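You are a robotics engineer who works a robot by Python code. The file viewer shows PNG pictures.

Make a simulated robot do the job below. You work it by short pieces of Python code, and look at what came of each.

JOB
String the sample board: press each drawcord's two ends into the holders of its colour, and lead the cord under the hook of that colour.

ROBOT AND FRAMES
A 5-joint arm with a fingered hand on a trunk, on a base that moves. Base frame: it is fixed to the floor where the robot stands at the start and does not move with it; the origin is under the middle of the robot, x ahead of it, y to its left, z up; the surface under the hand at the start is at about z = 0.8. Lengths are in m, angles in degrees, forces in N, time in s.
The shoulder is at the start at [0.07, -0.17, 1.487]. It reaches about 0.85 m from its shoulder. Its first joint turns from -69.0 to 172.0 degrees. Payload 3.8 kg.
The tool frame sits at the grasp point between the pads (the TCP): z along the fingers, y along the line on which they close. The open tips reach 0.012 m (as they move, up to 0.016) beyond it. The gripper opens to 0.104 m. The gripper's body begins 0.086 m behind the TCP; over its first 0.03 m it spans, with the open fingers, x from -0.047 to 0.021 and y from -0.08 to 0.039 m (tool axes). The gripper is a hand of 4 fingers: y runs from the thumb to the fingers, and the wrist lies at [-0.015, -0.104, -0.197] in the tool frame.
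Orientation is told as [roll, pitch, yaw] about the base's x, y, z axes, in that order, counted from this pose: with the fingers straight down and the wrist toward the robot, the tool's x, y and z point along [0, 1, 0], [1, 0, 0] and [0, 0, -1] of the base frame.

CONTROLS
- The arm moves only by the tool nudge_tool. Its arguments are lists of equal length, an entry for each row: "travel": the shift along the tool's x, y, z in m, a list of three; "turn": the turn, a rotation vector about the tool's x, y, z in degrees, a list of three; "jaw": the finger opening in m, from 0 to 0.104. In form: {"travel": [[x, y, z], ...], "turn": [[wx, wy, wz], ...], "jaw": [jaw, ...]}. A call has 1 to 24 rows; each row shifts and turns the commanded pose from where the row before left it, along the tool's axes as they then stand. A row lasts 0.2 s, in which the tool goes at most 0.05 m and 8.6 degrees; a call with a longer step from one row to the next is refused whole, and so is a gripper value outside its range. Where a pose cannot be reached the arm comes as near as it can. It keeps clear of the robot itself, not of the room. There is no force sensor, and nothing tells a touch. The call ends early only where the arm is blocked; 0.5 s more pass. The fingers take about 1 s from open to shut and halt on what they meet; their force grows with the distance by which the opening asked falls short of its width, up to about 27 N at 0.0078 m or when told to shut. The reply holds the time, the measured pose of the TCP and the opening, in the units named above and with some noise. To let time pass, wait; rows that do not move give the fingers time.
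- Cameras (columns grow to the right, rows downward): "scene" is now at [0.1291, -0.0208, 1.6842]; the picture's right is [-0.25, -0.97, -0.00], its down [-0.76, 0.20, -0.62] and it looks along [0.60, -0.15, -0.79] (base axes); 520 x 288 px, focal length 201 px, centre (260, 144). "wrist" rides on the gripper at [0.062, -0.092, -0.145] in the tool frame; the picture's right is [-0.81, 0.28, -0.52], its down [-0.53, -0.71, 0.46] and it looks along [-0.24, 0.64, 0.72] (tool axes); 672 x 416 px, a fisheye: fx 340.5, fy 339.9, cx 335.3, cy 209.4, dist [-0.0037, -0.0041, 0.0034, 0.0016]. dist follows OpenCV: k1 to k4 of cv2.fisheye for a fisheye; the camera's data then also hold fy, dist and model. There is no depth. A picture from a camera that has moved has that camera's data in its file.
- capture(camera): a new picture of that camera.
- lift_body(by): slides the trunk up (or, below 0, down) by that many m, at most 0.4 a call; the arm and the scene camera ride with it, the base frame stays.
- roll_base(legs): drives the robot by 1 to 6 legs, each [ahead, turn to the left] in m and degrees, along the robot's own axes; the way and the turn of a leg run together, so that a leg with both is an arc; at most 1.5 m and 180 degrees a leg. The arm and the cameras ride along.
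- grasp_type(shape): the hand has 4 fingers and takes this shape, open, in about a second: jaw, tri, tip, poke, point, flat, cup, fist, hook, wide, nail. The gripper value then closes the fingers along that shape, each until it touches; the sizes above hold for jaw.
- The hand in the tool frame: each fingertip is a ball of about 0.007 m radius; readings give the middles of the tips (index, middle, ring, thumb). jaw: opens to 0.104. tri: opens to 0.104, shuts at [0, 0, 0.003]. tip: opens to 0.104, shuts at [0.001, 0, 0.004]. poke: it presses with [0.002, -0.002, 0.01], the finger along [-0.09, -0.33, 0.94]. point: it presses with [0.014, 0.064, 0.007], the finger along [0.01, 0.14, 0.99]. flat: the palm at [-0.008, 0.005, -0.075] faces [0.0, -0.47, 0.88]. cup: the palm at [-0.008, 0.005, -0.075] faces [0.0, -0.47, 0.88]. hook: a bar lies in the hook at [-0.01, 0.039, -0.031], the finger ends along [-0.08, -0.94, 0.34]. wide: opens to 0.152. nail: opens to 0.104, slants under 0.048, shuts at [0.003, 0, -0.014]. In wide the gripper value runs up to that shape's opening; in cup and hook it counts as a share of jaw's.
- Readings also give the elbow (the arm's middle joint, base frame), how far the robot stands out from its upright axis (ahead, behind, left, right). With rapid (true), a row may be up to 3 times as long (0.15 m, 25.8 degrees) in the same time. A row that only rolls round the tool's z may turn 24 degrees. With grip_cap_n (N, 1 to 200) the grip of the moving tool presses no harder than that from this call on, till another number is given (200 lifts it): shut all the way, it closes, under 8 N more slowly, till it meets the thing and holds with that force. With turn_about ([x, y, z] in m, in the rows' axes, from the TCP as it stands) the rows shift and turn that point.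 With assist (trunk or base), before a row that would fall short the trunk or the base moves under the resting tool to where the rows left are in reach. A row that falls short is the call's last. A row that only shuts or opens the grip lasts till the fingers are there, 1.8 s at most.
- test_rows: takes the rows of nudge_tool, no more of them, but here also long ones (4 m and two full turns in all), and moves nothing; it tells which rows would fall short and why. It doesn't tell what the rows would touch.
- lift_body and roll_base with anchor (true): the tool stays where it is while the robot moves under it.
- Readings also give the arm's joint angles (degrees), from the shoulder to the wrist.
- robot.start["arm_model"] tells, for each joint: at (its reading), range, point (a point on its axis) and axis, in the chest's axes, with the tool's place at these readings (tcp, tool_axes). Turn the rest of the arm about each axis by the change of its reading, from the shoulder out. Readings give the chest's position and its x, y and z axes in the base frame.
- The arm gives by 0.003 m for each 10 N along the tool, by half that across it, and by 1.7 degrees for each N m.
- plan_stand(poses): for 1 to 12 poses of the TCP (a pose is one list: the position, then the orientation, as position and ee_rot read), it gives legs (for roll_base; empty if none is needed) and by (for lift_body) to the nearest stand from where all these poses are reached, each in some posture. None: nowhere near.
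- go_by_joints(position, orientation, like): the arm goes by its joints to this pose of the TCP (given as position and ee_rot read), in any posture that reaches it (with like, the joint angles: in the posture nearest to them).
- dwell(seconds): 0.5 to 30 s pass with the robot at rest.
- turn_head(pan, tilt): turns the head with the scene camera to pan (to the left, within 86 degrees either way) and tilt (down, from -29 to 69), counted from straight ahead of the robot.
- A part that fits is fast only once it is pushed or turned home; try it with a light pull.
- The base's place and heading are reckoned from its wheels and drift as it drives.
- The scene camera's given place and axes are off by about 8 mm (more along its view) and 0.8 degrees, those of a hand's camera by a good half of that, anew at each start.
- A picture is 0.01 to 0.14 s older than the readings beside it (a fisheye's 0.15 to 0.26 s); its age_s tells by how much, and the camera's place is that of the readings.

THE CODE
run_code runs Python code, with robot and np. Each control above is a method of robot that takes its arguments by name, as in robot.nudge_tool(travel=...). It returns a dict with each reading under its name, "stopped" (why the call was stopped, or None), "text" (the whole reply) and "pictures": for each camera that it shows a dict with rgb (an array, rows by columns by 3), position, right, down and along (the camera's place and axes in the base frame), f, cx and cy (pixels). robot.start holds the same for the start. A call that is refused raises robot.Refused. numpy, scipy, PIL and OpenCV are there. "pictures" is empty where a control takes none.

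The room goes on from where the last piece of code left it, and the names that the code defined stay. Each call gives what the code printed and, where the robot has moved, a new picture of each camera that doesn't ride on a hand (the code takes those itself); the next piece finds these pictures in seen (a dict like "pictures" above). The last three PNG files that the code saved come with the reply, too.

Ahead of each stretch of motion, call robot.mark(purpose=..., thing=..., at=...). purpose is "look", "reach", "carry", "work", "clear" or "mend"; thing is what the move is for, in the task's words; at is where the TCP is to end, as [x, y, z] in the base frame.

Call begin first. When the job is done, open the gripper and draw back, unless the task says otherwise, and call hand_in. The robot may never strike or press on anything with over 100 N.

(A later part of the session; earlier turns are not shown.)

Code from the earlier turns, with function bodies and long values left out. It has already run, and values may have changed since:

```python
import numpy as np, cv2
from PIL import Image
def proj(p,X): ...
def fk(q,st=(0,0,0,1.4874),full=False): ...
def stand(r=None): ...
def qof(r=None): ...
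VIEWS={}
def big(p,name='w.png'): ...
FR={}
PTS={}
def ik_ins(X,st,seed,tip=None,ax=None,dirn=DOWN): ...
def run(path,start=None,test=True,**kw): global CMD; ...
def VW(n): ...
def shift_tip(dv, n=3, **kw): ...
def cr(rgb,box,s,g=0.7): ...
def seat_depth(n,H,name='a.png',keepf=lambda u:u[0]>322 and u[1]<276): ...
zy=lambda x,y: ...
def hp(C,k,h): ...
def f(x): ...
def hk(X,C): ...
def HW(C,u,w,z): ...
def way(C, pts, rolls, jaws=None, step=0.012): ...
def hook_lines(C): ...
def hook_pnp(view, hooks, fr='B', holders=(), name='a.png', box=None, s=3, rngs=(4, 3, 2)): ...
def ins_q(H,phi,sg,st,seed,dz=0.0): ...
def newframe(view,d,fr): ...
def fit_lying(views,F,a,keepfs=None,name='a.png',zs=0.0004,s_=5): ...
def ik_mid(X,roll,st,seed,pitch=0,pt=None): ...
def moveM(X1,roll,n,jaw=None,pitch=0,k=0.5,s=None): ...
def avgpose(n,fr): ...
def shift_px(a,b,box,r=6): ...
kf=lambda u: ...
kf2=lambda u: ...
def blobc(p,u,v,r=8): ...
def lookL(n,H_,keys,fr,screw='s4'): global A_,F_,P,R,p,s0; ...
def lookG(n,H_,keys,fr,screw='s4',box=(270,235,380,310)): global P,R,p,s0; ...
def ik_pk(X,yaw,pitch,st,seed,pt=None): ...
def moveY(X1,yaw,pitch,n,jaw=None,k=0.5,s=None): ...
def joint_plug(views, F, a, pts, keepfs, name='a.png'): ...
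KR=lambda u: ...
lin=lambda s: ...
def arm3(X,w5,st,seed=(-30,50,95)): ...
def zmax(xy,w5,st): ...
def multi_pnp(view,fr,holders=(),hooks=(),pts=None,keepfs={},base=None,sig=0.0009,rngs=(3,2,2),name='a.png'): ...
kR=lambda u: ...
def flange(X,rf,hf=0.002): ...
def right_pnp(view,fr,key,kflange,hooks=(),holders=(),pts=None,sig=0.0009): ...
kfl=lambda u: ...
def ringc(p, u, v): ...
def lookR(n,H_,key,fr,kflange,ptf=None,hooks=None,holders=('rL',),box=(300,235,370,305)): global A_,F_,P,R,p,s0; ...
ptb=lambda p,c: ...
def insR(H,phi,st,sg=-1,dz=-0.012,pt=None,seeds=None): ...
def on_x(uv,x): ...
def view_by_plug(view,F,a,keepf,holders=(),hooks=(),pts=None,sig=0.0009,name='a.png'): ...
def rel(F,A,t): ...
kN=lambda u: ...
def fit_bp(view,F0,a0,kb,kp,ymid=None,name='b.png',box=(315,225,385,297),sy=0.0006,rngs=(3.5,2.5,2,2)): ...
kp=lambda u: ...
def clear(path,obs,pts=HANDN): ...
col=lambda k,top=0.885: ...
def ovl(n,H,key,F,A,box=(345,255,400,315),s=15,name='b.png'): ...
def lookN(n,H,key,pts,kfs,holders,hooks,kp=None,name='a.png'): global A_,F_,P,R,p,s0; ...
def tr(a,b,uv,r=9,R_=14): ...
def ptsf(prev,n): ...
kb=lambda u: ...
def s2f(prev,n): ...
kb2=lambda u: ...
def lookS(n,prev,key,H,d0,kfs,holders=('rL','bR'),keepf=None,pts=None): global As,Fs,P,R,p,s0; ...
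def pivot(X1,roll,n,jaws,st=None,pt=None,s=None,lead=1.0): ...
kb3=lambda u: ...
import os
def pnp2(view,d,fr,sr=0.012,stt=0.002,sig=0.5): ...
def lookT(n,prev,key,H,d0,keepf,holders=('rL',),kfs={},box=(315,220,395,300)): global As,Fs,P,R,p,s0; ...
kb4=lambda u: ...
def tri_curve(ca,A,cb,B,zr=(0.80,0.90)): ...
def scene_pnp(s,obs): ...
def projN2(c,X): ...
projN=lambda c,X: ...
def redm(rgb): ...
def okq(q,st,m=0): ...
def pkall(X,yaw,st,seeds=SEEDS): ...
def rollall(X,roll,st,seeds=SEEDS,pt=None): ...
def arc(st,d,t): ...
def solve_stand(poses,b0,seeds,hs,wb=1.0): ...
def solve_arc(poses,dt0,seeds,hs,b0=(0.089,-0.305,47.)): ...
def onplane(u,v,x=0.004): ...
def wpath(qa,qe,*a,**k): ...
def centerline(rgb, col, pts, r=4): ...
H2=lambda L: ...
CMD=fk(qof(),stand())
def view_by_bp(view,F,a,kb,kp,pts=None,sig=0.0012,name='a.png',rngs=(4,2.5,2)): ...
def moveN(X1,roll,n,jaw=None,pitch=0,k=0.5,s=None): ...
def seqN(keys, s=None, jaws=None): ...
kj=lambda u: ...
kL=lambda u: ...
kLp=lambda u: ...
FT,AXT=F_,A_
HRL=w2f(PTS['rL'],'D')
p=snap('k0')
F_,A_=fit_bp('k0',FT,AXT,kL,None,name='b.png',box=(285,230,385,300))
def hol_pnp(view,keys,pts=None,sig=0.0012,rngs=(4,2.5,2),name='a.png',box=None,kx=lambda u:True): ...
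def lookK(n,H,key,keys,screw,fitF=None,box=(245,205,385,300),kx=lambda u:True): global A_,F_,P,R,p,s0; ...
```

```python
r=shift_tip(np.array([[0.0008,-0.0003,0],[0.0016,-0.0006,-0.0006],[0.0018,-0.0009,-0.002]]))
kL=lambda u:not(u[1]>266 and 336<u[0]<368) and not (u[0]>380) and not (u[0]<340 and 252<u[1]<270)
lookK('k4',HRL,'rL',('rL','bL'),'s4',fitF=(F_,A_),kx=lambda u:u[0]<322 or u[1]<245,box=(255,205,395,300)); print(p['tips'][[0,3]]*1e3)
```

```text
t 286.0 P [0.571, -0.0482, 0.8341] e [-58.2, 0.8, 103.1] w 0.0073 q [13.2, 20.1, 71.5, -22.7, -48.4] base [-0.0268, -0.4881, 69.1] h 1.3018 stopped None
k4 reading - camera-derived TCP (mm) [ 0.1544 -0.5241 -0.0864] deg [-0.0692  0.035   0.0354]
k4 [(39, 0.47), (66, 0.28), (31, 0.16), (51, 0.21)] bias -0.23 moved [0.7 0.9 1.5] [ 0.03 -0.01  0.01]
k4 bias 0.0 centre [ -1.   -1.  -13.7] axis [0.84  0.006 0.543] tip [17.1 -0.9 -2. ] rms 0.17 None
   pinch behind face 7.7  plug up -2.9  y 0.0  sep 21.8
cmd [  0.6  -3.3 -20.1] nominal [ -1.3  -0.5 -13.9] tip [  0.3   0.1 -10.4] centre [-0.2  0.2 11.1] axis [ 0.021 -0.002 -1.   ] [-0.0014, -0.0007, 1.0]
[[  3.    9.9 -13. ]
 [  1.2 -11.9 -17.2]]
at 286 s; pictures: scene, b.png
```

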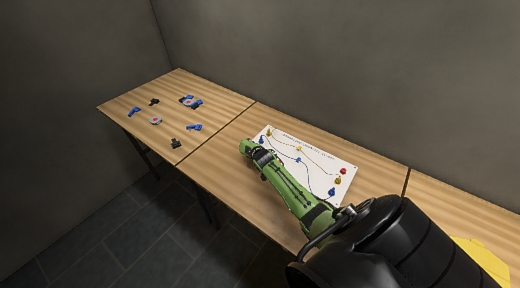

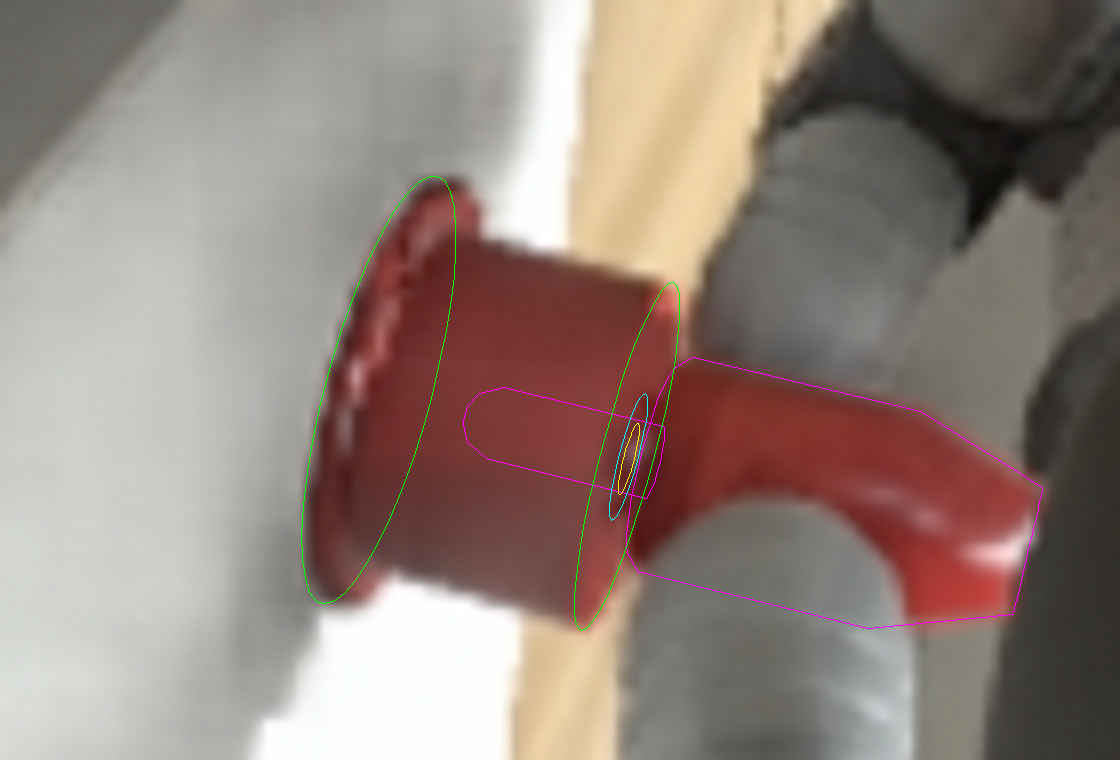

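```python
r=shift_tip(np.array([[0.0001,-0.0002,-0.0012],[0.0001,-0.0005,-0.003],[0.0001,-0.0005,-0.003]]))
kL=lambda u:not(u[1]>266 and u[0]<368) and not (u[0]>381) and u[0]>344
lookK('k5',HRL,'rL',('rL','bL'),'s4',fitF=(F_,A_),kx=lambda u:u[0]<326 or (u[1]<243 and u[0]<338),box=(255,205,395,300)); print(p['tips'][[0,3]]*1e3)
seat_depth('k5',PTS['rL'],keepf=kL)
```

```text
t 286.7 P [0.5711, -0.0482, 0.8339] e [-58.4, 0.6, 103.1] w 0.0073 q [13.3, 20.1, 71.0, -22.1, -48.4] base [-0.0268, -0.4881, 69.1] h 1.3018 stopped None
k5 reading - camera-derived TCP (mm) [ 1.2712 -0.8963  1.7826] deg [ 0.0367  0.0764 -0.1434]
k5 [(35, 0.15), (65, 0.27), (34, 0.16), (51, 0.2)] bias -0.25 moved [0.7 0.7 2.5] [ 0.05  0.02 -0.02]
k5 bias 0.05 centre [ -0.7  -1.  -13.6] axis [0.843 0.013 0.538] tip [17.4 -0.8 -2. ] rms 0.14 None
   pinch behind face 7.9  plug up -2.8  y -0.0  sep 21.8
cmd [  0.7  -3.8 -23.1] nominal [ -1.2  -0.7 -14.4] tip [  0.1  -0.1 -11.3] centre [-0.2 -0.2 10.2] axis [ 0.016  0.007 -1.   ] [-0.002, -0.0013, 1.0]
[[  3.    9.9 -13. ]
 [  1.2 -11.9 -17.2]]
k5 gap mm 0.8 axis [ 0.002 -0.    -1.   ] rms 0.18
at 287 s; pictures: scene, b.png, a.png
```

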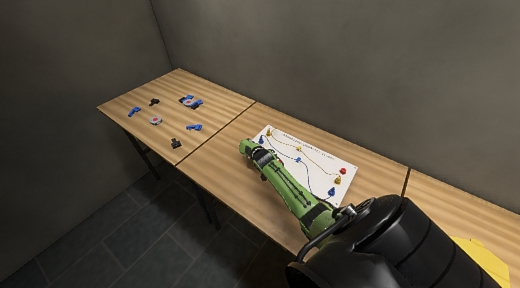

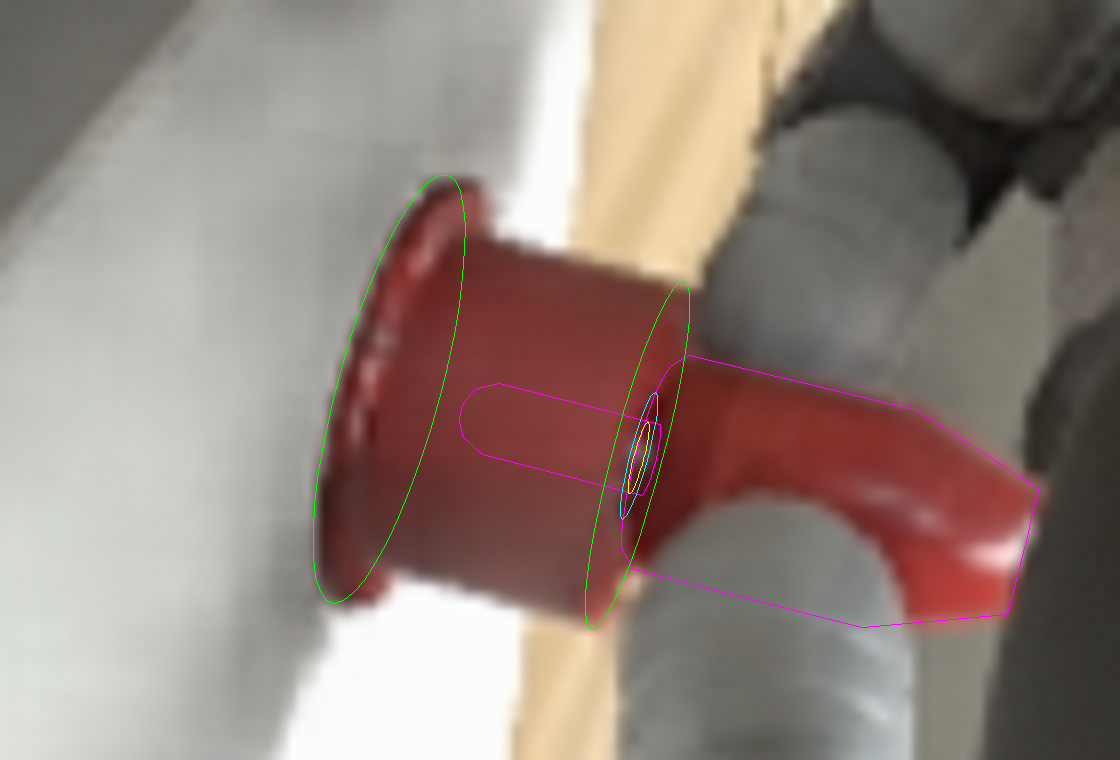

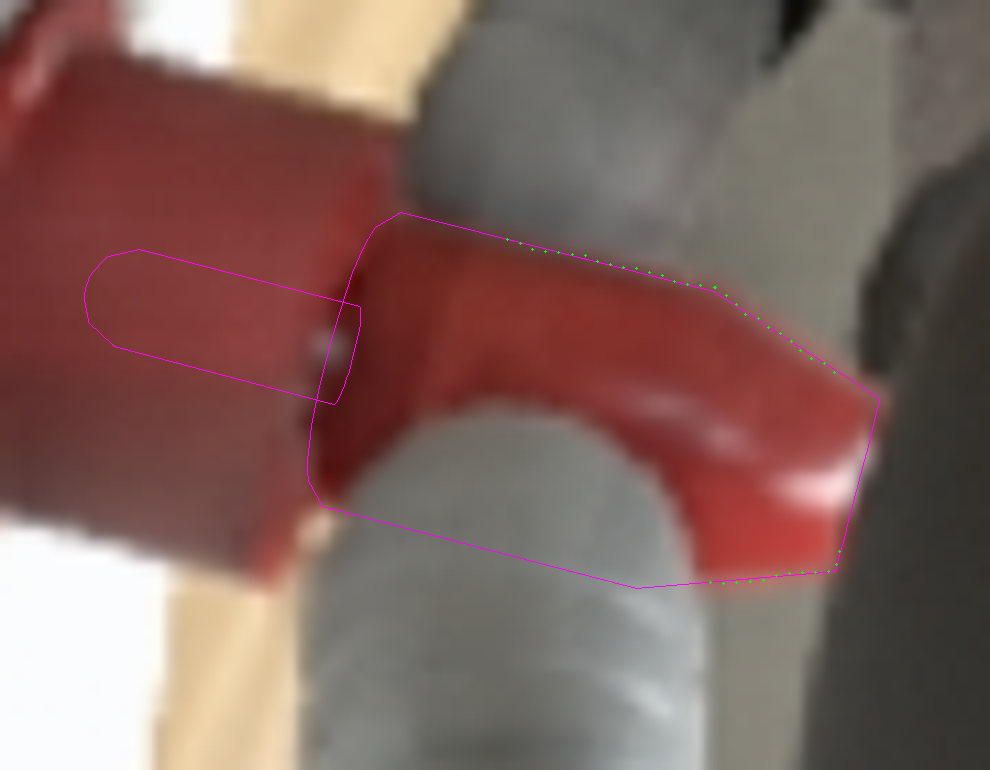

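```python
ims=[]
for n,k in (('d25','yL'),('f14','bL'),('k5','rL')):
    if n not in FR: FR[n]='B'
    u,v=proj(VW(n),PTS[k]).astype(int); ims.append(cr(VIEWS[n]['rgb'],(u-22,v-28,u+30,v+28),10,0.6))
Image.fromarray(np.hstack(ims)).save('w.png'); print([n for n in VIEWS if n[0] in 'df' and n[-1]!='s'][-24:])
# the blue plug next door in this very view
Image.fromarray(cr(p['rgb'],(290,300,370,400),8,0.7)).save('a.png')
```

```text
['d27', 'd28', 'd29', 'd30', 'd31', 'd32', 'd33', 'd34', 'f0', 'f1', 'f2', 'f3', 'f4', 'f5', 'f6', 'f7', 'f8', 'f9', 'f10', 'f11', 'f12', 'f13', 'f14', 'fl']
at 287 s; pictures: w.png, a.png
```

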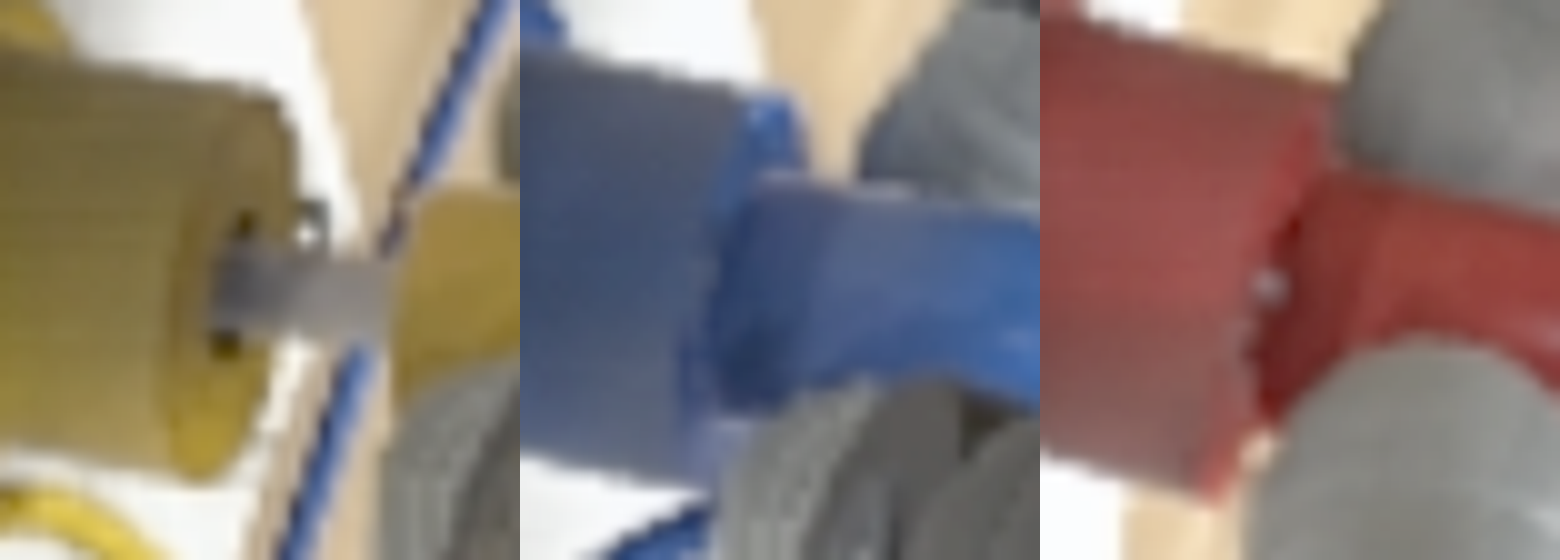

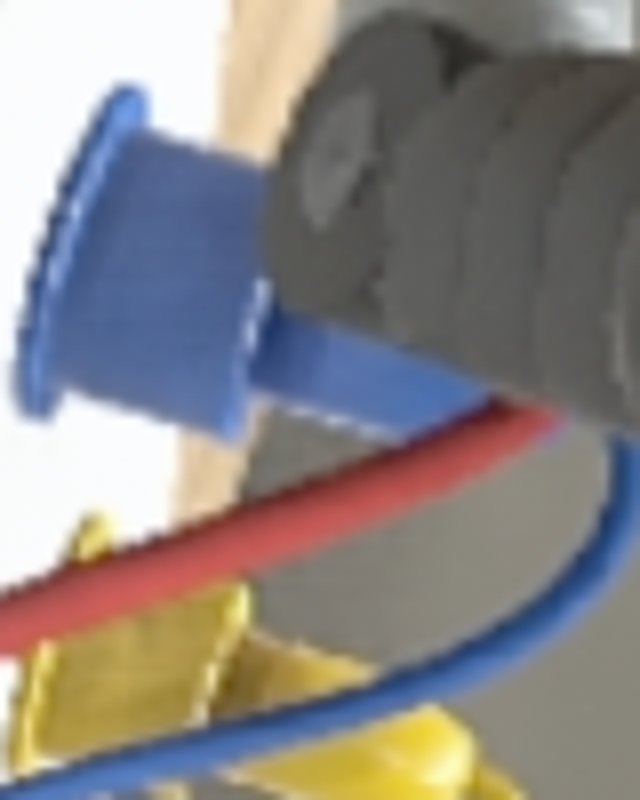

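```python
def tiprows(keys,H):
    st=stand(); q=qof(); dirn=CMD[1]@AXT; out=[]
    for d,j in keys:
        q=ik_ins(H+np.array(d)*1e-3,st,q,dirn=dirn); out.append((*fk(q,st),j))
    return out
r=run(tiprows([((0,-1.5,-16),0.0),((-0.3,-0.5,-13),0.018),((-0.1,-0.1,-9.3),0.018),((-0.1,-0.1,-9.3),0.014),((-0.1,-0.1,-9.3),0.0),((0,-0.6,-11.8),0.0),((0.1,-1.3,-14.5),0.0),((0.1,-1.7,-16.3),0.0),((0.1,-1.7,-16.3),0.0)],HRL),start=CMD,test=False,grip_cap_n=16)
kL=lambda u:not(u[1]>266 and u[0]<368) and not (u[0]>381) and u[0]>338
F0=FT+AXT*0.001
lookK('k6',HRL,'rL',('rL','bL'),'s4',fitF=(F0,AXT),kx=lambda u:u[0]<320 or (u[1]<243 and u[0]<332),box=(255,205,395,300)); print(p['tips'][[0,3]]*1e3)
seat_depth('k6',PTS['rL'],keepf=kL)
```

```text
t 289.5 P [0.5712, -0.0455, 0.835] e [-58.3, 1.0, 103.1] w 0.0105 q [13.4, 20.2, 71.8, -23.2, -48.5] base [-0.0268, -0.4881, 69.1] h 1.3018 stopped None
k6 reading - camera-derived TCP (mm) [-1.1366  1.8316 -0.3402] deg [-0.1752  0.0223 -0.0386]
k6 [(33, 0.23), (67, 0.33), (32, 0.16), (52, 0.21)] bias -0.21 moved [ 1.2 -0.3  1.5] [0.04 0.02 0.03]
k6 bias -0.16 centre [  2.2  -0.  -14.4] axis [0.788 0.016 0.615] tip [19.1  0.3 -1.1] rms 0.52 None
   pinch behind face 10.6  plug up -1.0  y 0.1  sep 23.6
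cmd [  0.1  -1.7 -16.3] nominal [ -0.1  -0.4 -11.6] tip [  1.    1.2 -10.4] centre [-1.3  0.6 10.9] axis [ 0.107  0.027 -0.994] [-0.0007, -0.0008, 1.0]
[[  2.6  11.7 -14.4]
 [  1.2 -11.9 -17.2]]
k6 gap mm 1.58 axis [ 0.07  -0.025 -0.997] rms 0.65
at 290 s; pictures: scene, b.png, a.png
```

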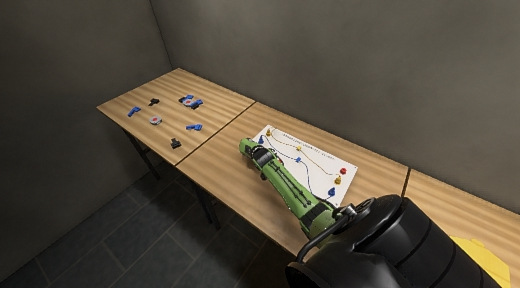

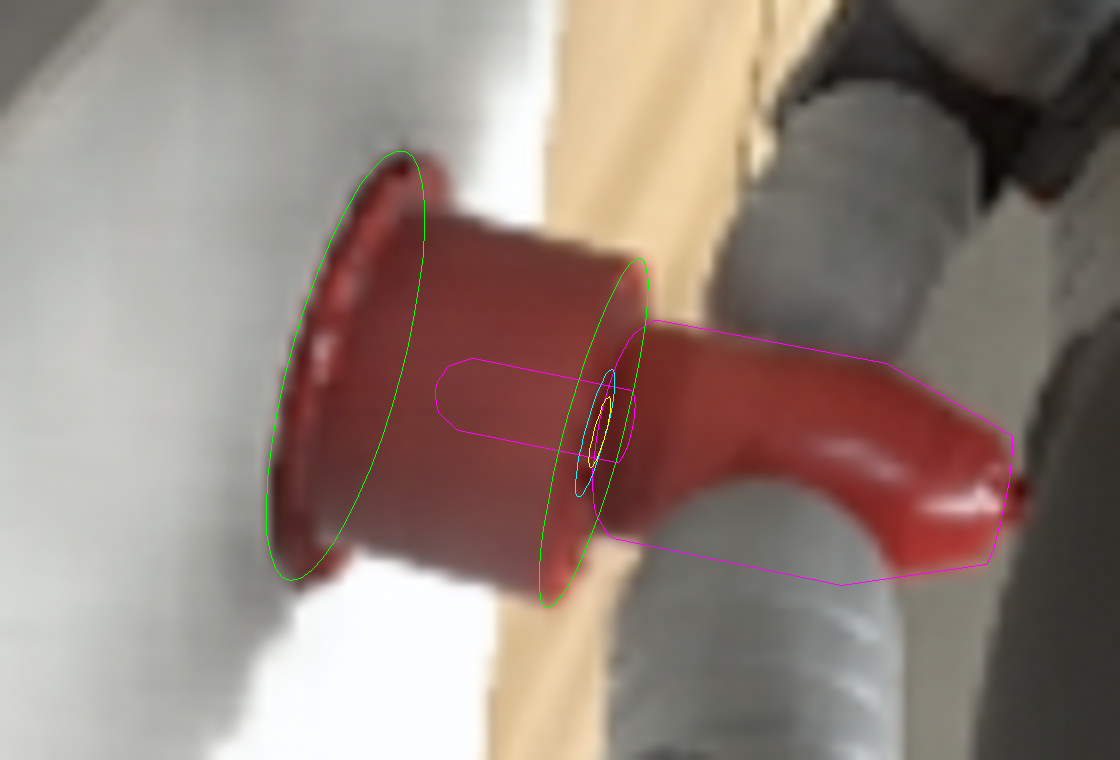

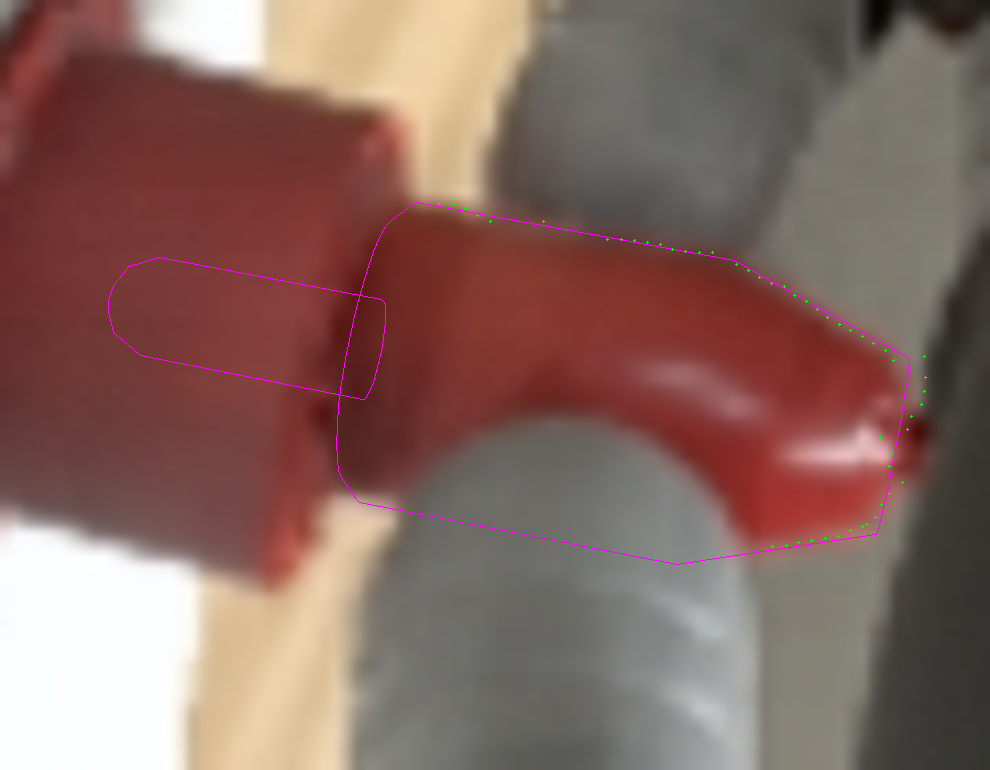

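```python
r=shift_tip(np.array([[0.0007,-0.0005,-0.0008],[0.0012,-0.001,-0.002],[0.0012,-0.001,-0.002]]))
kL=lambda u:not(u[1]>266 and 338<u[0]<368) and not (u[0]>378 and u[1]<276) and u[0]>331
lookK('k7',HRL,'rL',('rL','bL'),'s4',fitF=(FT,AXT),kx=lambda u:u[0]<320 or (u[1]<243 and u[0]<332),box=(255,205,395,300)); print(p['tips'][[0,3]]*1e3)
seat_depth('k7',PTS['rL'],keepf=kL)
```

```text
t 290.2 P [0.5712, -0.0457, 0.8346] e [-58.4, 0.6, 103.1] w 0.0104 q [13.3, 20.3, 71.7, -22.9, -48.3] base [-0.0268, -0.4881, 69.1] h 1.3017 stopped None
k7 reading - camera-derived TCP (mm) [-0.6352  1.5158  0.7353] deg [ 0.1316 -0.0307  0.0625]
k7 [(31, 0.26), (67, 0.37), (31, 0.2), (51, 0.22)] bias -0.21 moved [ 0.9 -0.   2.1] [ 0.05 -0.03  0.06]
k7 bias -0.1 centre [  1.9   0.6 -13.7] axis [ 0.787 -0.002  0.617] tip [18.8  0.5 -0.4] rms 0.22 None
   pinch behind face 10.2  plug up -0.9  y 0.1  sep 22.7
cmd [  1.3  -2.7 -18.3] nominal [ -0.2  -0.5 -12. ] tip [  1.6   1.5 -10.9] centre [-0.8  1.3 10.5] axis [ 0.114  0.013 -0.993] [-0.0009, -0.0007, 1.0]
[[  2.7  11.8 -14.3]
 [  1.1 -10.9 -15.4]]
k7 gap mm 0.8 axis [ 0.055 -0.054 -0.997] rms 0.21
at 290 s; pictures: scene, b.png, a.png
```

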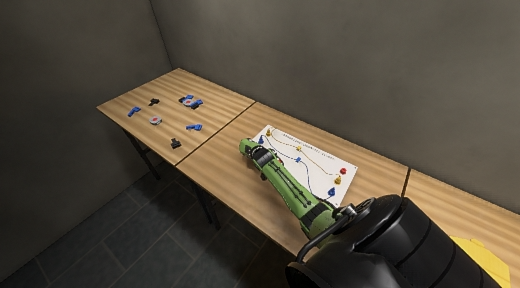

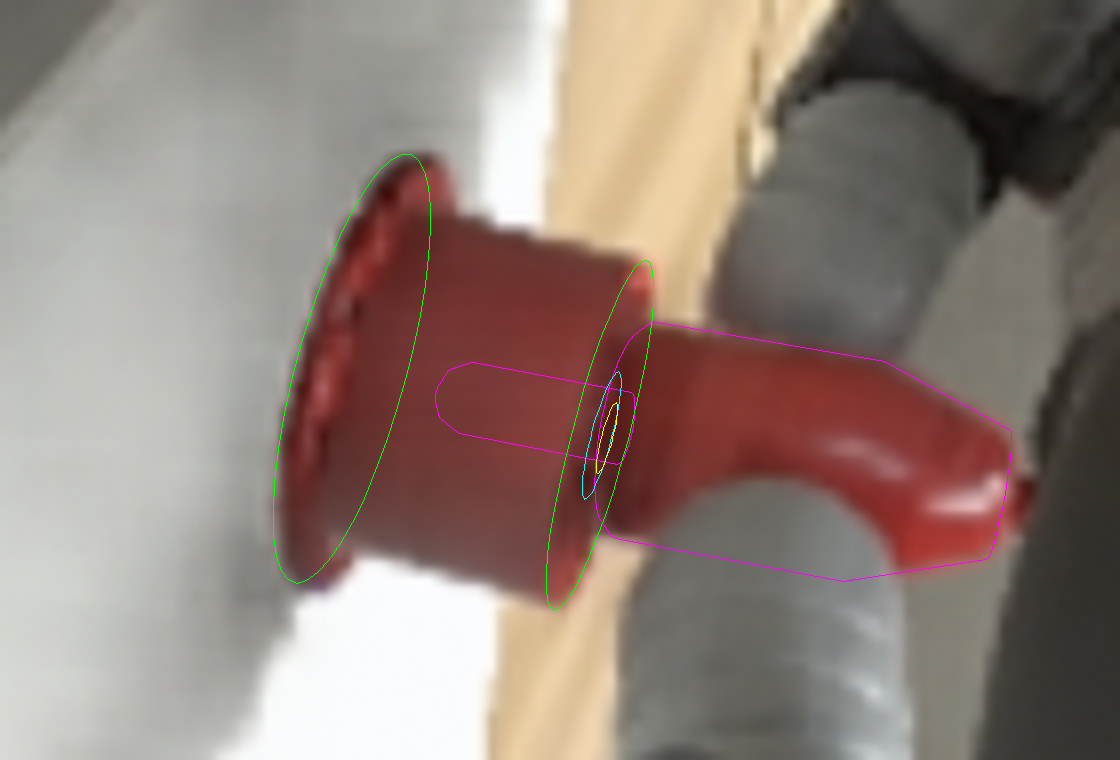

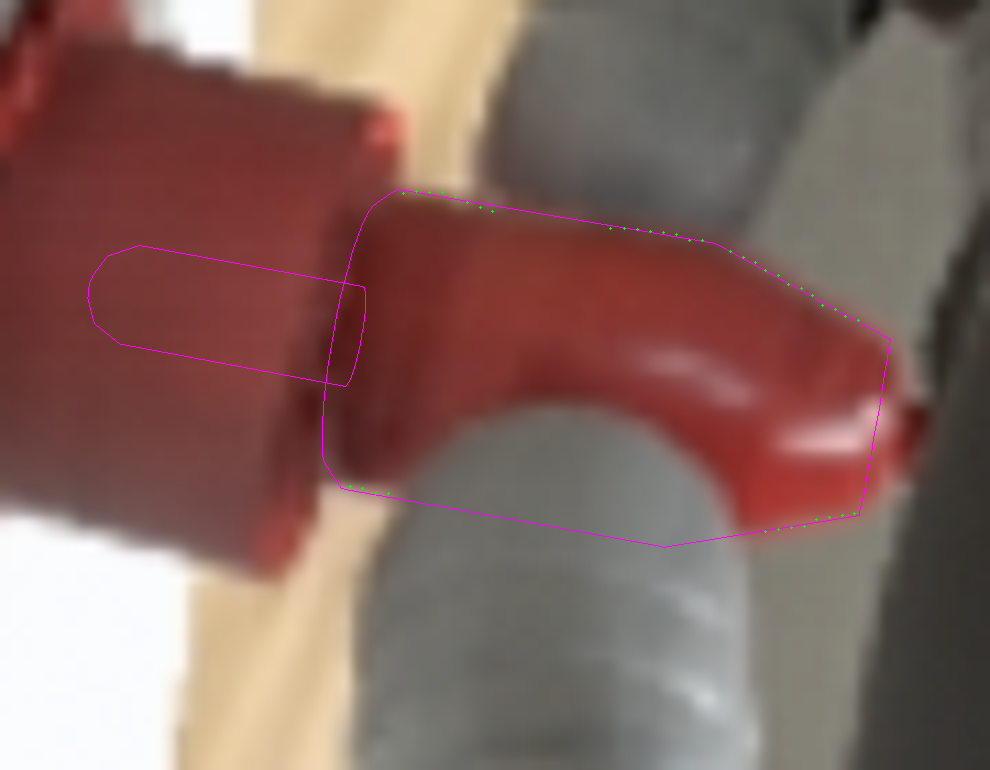

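```python
r=shift_tip(np.array([[0.0004,-0.001,-0.0003],[0.0008,-0.002,-0.001],[0.0008,-0.002,-0.001]]))
lookK('k8',HRL,'rL',('rL','bL'),'s4',fitF=(F_,A_),kx=lambda u:u[0]<320 or (u[1]<243 and u[0]<332),box=(255,205,395,300)); print(p['tips'][[0,3]]*1e3)
seat_depth('k8',PTS['rL'],keepf=kL)
```

```text
t 290.9 P [0.5719, -0.0476, 0.8344] e [-58.4, 0.5, 103.1] w 0.0104 q [13.2, 20.4, 71.6, -22.6, -48.2] base [-0.0268, -0.4881, 69.1] h 1.3017 stopped None
k8 reading - camera-derived TCP (mm) [-0.839  -0.7845 -0.2836] deg [ 0.1248  0.1189 -0.0055]
k8 [(30, 0.21), (67, 0.31), (30, 0.2), (52, 0.22)] bias -0.27 moved [0.7 0.7 2. ] [0.06 0.03 0.  ]
k8 bias 0.0 centre [  2.3   0.5 -14.2] axis [0.799 0.008 0.601] tip [19.5  0.6 -1.3] rms 0.22 None
   pinch behind face 10.2  plug up -0.3  y -0.0  sep 22.7
cmd [  2.1  -4.7 -19.3] nominal [  0.4  -0.8 -12.5] tip [  1.    1.  -11.5] centre [-0.9  0.6  9.9] axis [ 0.092  0.02  -0.996] [-0.0011, -0.0005, 1.0]
[[  2.7  11.8 -14.3]
 [  1.1 -10.9 -15.4]]
k8 gap mm 0.53 axis [ 0.046 -0.029 -0.999] rms 0.21
at 291 s; pictures: scene, b.png, a.png
```

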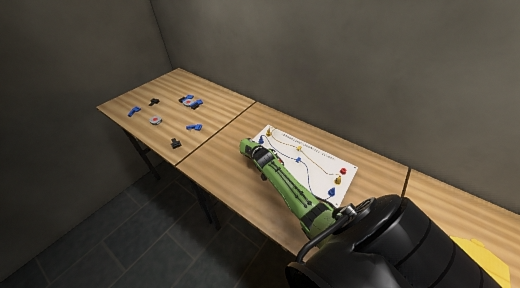

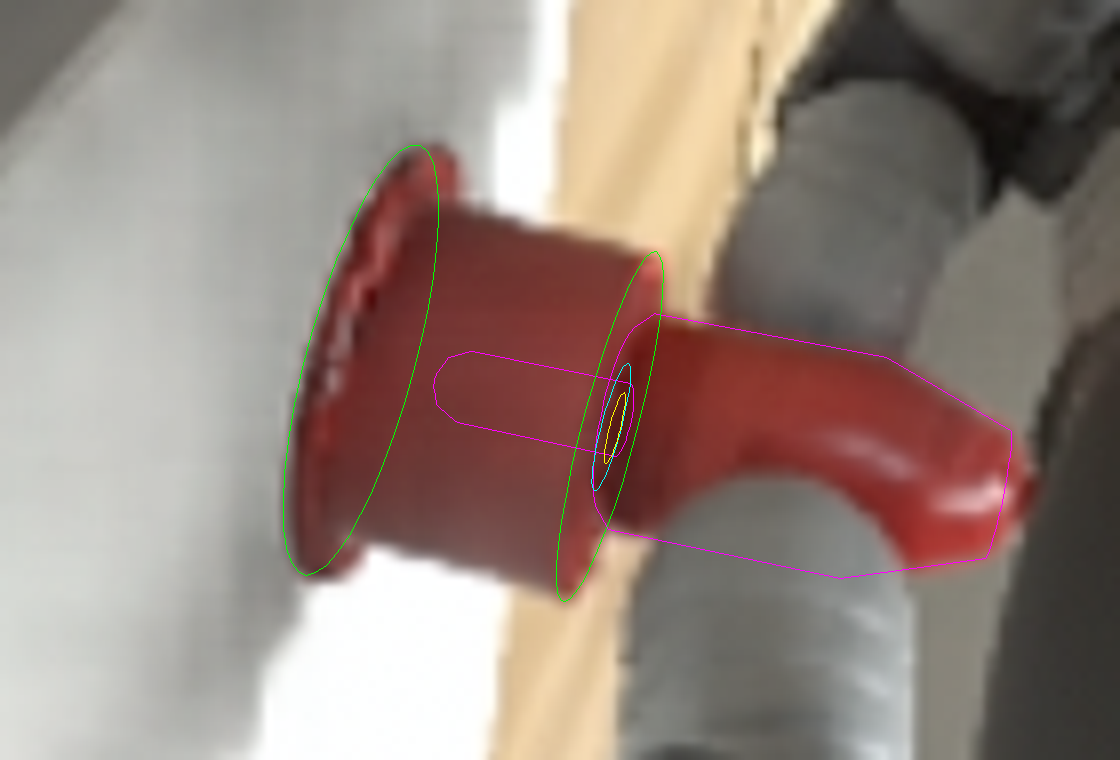

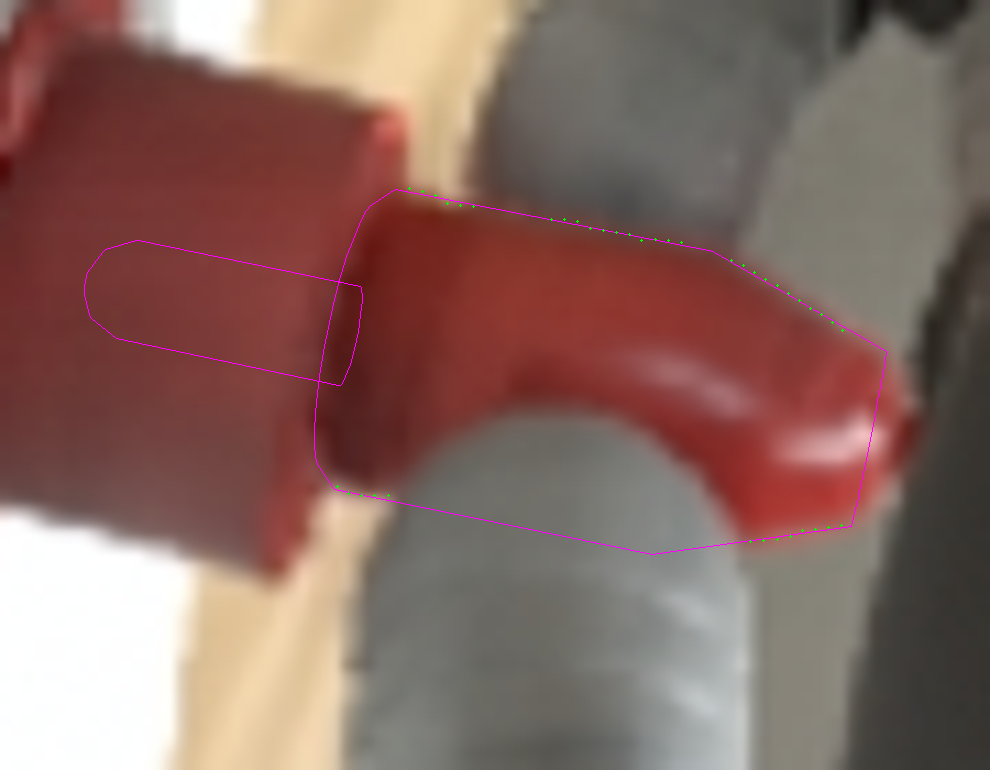

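```python
r=shift_tip(np.array([[0.0008,-0.0008,-0.0003],[0.0013,-0.0013,-0.0006],[0.0013,-0.0013,-0.0006]]))
lookK('k9',HRL,'rL',('rL','bL'),'s4',fitF=(F_,A_),kx=lambda u:u[0]<320 or (u[1]<243 and u[0]<332),box=(255,205,395,300)); seat_depth('k9',PTS['rL'],keepf=kL,name='w.png')
r=run(tiprows([((2.3,-4.2,-15.5),0.0),((1.2,-2.2,-11),0.0),((0.8,-1.4,-8),0.0),((0.8,-1.4,-8),0.0)],HRL),start=CMD,test=False,grip_cap_n=10)
lookK('k10',HRL,'rL',('rL','bL'),'s4',fitF=(F_,A_),kx=lambda u:u[0]<320 or (u[1]<243 and u[0]<332),box=(255,205,395,300)); seat_depth('k10',PTS['rL'],keepf=kL); big(p,'b.png')
```

```text
t 291.6 P [0.573, -0.0495, 0.8349] e [-58.4, 0.5, 103.0] w 0.0108 q [13.1, 20.5, 71.7, -22.5, -48.0] base [-0.0268, -0.4881, 69.1] h 1.3023 stopped None
k9 reading - camera-derived TCP (mm) [ 1.294  -0.2306  0.6031] deg [ 0.0751  0.1206 -0.0295]
k9 [(29, 0.2), (67, 0.28), (30, 0.17), (52, 0.22)] bias -0.29 moved [0.6 1.5 1.7] [0.05 0.04 0.01]
k9 bias -0.12 centre [  2.1   0.6 -14.8] axis [0.811 0.014 0.585] tip [19.6  0.9 -2.2] rms 0.19 None
   pinch behind face 9.7  plug up 0.1  y 0.1  sep 22.7
cmd [  3.4  -6.  -19.9] nominal [  0.9  -1.3 -12.7] tip [  0.6   0.6 -11.3] centre [-0.9  0.1 10.2] axis [ 0.072  0.021 -0.997] [-0.0013, -0.0003, 1.0]
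k9 gap mm 0.59 axis [ 0.015 -0.043 -0.999] rms 0.23
t 292.7 P [0.5745, -0.0501, 0.8379] e [-58.0, 1.2, 102.8] w 0.0105 q [13.0, 20.6, 73.0, -24.4, -48.0] base [-0.0268, -0.4881, 69.0] h 1.302 stopped None
k10 reading - camera-derived TCP (mm) [ 0.9029 -2.0255 -0.2072] deg [-0.1355  0.0203  0.0093]
k10 [(35, 0.22), (66, 0.31), (32, 0.18), (52, 0.17)] bias -0.17 moved [ 0.4 -0.6 -1.1] [0.01 0.08 0.03]
k10 bias -0.05 centre [  4.7   0.1 -13.9] axis [0.78  0.109 0.616] tip [21.4  2.4 -0.7] rms 0.35 None
   pinch behind face 11.9  plug up 0.4  y -0.2  sep 23.6
cmd [ 0.8 -1.4 -8. ] nominal [  1.   -2.4 -10. ] tip [  0.8   1.  -11.1] centre [-1.  -1.4 10.2] axis [ 0.085  0.113 -0.99 ] [0.0004, 0.0005, 1.0]
k10 gap mm 0.82 axis [-0.006  0.014 -1.   ] rms 0.34
at 293 s; pictures: scene, w.png, a.png, b.png
```

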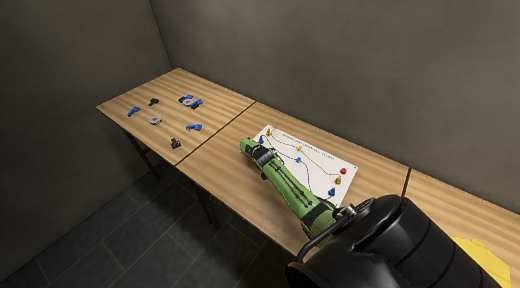

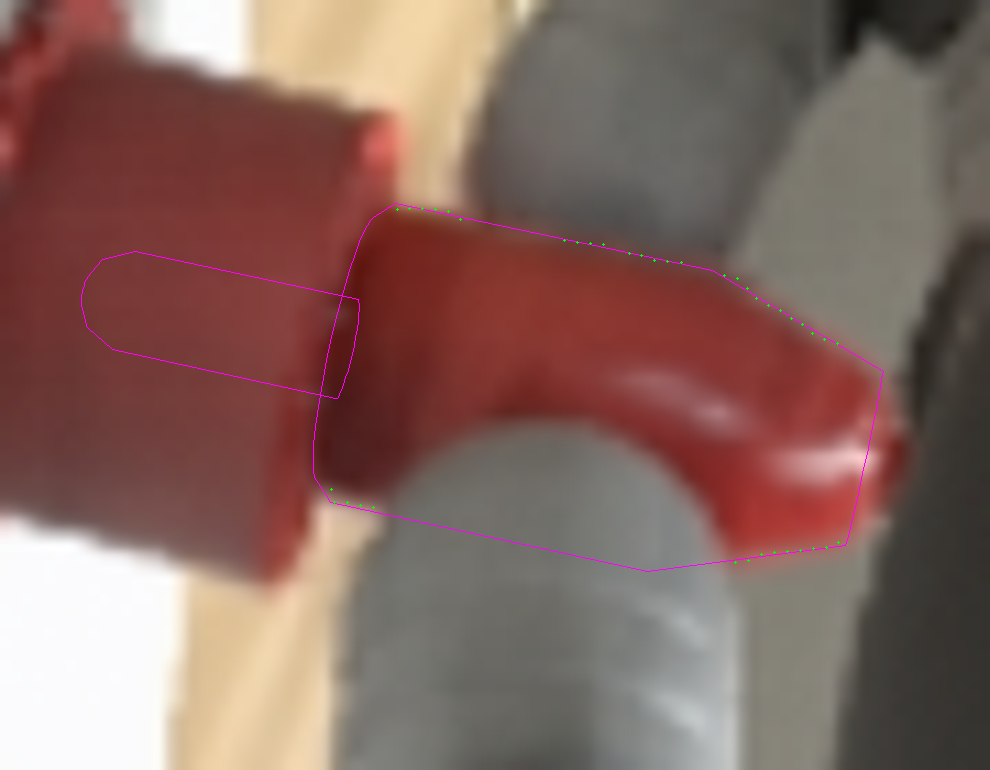

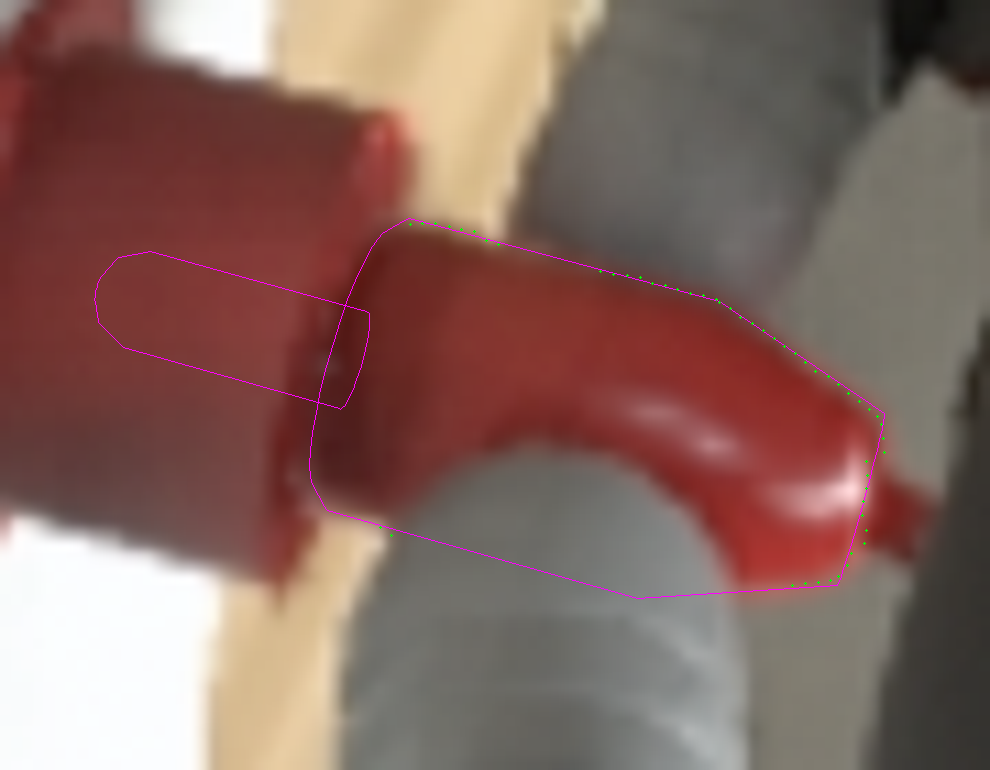

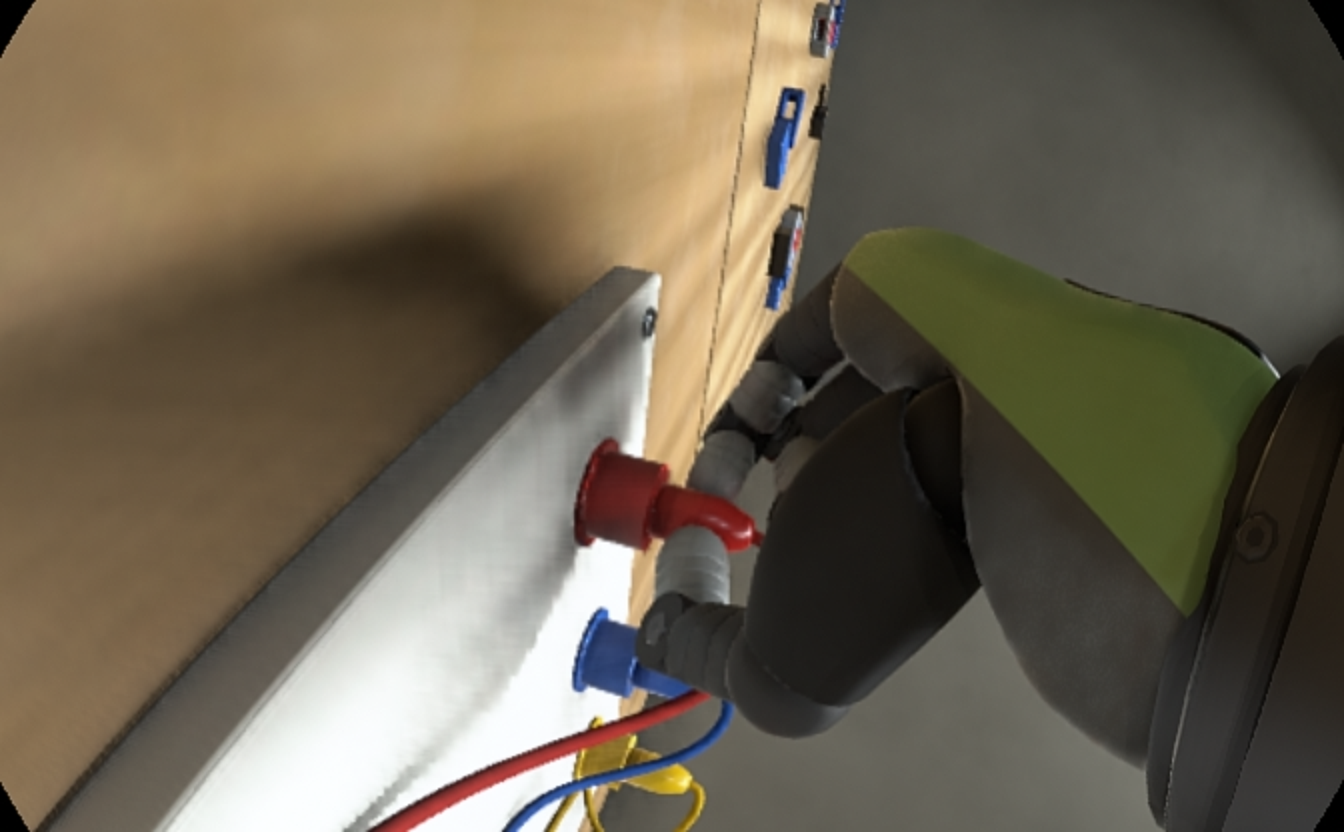

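```python
ims=[]
for n,k in (('d33','yL'),('d34','yL'),('f13','bL'),('f14','bL'),('k9','rL'),('k10','rL')):
    try:
        hol_pnp(n,(k,),None,kx=lambda u:u[0]<proj(VW(n),PTS[k])[0]-3)
        u0,v0=proj(VW(n),PTS[k])
        seat_depth(n,PTS[k],name='t.png',keepf=(lambda u:u[0]>u0+4 and u[1]<v0+12 and u[0]<u0+46) if k!='rL' else kL); ims.append(np.array(Image.open('t.png').resize((495,385))))
    except Exception as e: print(n,e)
os.remove('t.png'); Image.fromarray(np.vstack([np.hstack(ims[0::2]),np.hstack(ims[1::2])])).save('a.png')
```

```text
d33 [(25, 0.17), (64, 0.39)] bias -0.09 moved [-0.3 -0.3 -0.2] [ 0.    0.01 -0.  ]
d33 gap mm 0.26 axis [ 0.004 -0.011 -1.   ] rms 0.32
d34 [(25, 0.47), (66, 0.39)] bias -0.08 moved [-0.3 -0.1 -0.2] [0.02 0.01 0.  ]
d34 gap mm 0.32 axis [-0.005  0.038 -0.999] rms 0.33
f13 [(28, 0.38), (63, 0.24)] bias -0.16 moved [-0.3 -0.2  0. ] [-0.  0. -0.]
f13 gap mm 0.62 axis [ 0.008 -0.025 -1.   ] rms 0.51
f14 [(29, 0.28), (64, 0.35)] bias -0.16 moved [-0.2  0.1  0.1] [ 0.01 -0.01  0.  ]
f14 gap mm 0.15 axis [ 0.003 -0.005 -1.   ] rms 0.6
k9 [(35, 0.22), (67, 0.28)] bias -0.17 moved [-0.2 -0.2  0. ] [-0. -0. -0.]
k9 gap mm 0.69 axis [ 0.015 -0.043 -0.999] rms 0.23
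k10 [(33, 0.23), (66, 0.31)] bias -0.08 moved [-0.1 -0.2  0. ] [-0. -0. -0.]
k10 gap mm 0.82 axis [-0.008  0.014 -1.   ] rms 0.35
at 293 s; pictures: a.png
```

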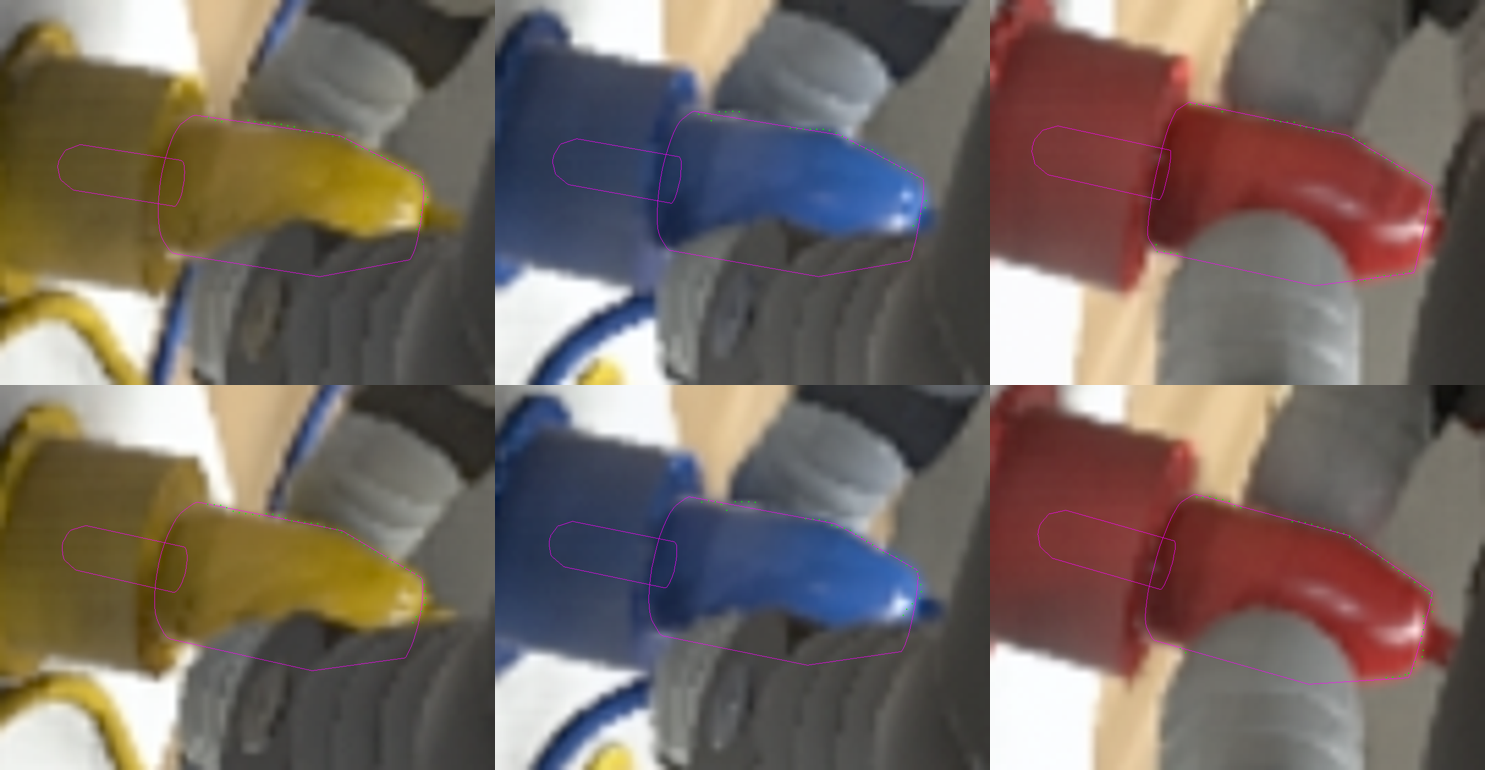

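```python
r=run(tiprows([((1.2,-2.6,-11),0.0),((2.4,-4.8,-15),0.0),((3.5,-7.2,-19.2),0.0),((3.6,-7.5,-19.8),0.0)],HRL),start=CMD,test=False,grip_cap_n=18)
lookK('k11',HRL,'rL',('rL','bL'),'s4',fitF=(F_,A_),kx=lambda u:u[0]<320 or (u[1]<243 and u[0]<332),box=(255,205,395,300)); seat_depth('k11',PTS['rL'],keepf=kL); print(p['tips'][[0,3]]*1e3)
```

```text
t 293.8 P [0.5746, -0.0502, 0.8342] e [-58.6, 0.3, 103.0] w 0.0104 q [12.9, 20.7, 71.7, -22.1, -47.7] base [-0.0268, -0.4881, 69.1] h 1.3033 stopped None
k11 reading - camera-derived TCP (mm) [ 0.8264 -0.7089 -1.4175] deg [ 0.1043 -0.0902  0.106 ]
k11 [(28, 0.24), (67, 0.3), (30, 0.23), (52, 0.21)] bias -0.21 moved [0.9 0.4 1.8] [ 0.04 -0.04  0.1 ]
k11 bias -0.04 centre [  3.1   0.8 -15.3] axis [0.77  0.133 0.624] tip [19.7  3.7 -1.9] rms 0.26 None
   pinch behind face 9.9  plug up 0.6  y -0.0  sep 23.0
cmd [  3.6  -7.5 -19.8] nominal [  2.   -2.9 -12. ] tip [  1.3   1.7 -10.9] centre [-0.8 -1.5 10.3] axis [ 0.099  0.153 -0.983] [-0.0015, -0.0002, 1.0]
k11 gap mm 0.88 axis [-0.041  0.007 -0.999] rms 0.21
[[  3.   12.3 -14.4]
 [  1.9 -10.7 -15.8]]
at 294 s; pictures: scene, b.png, a.png
```

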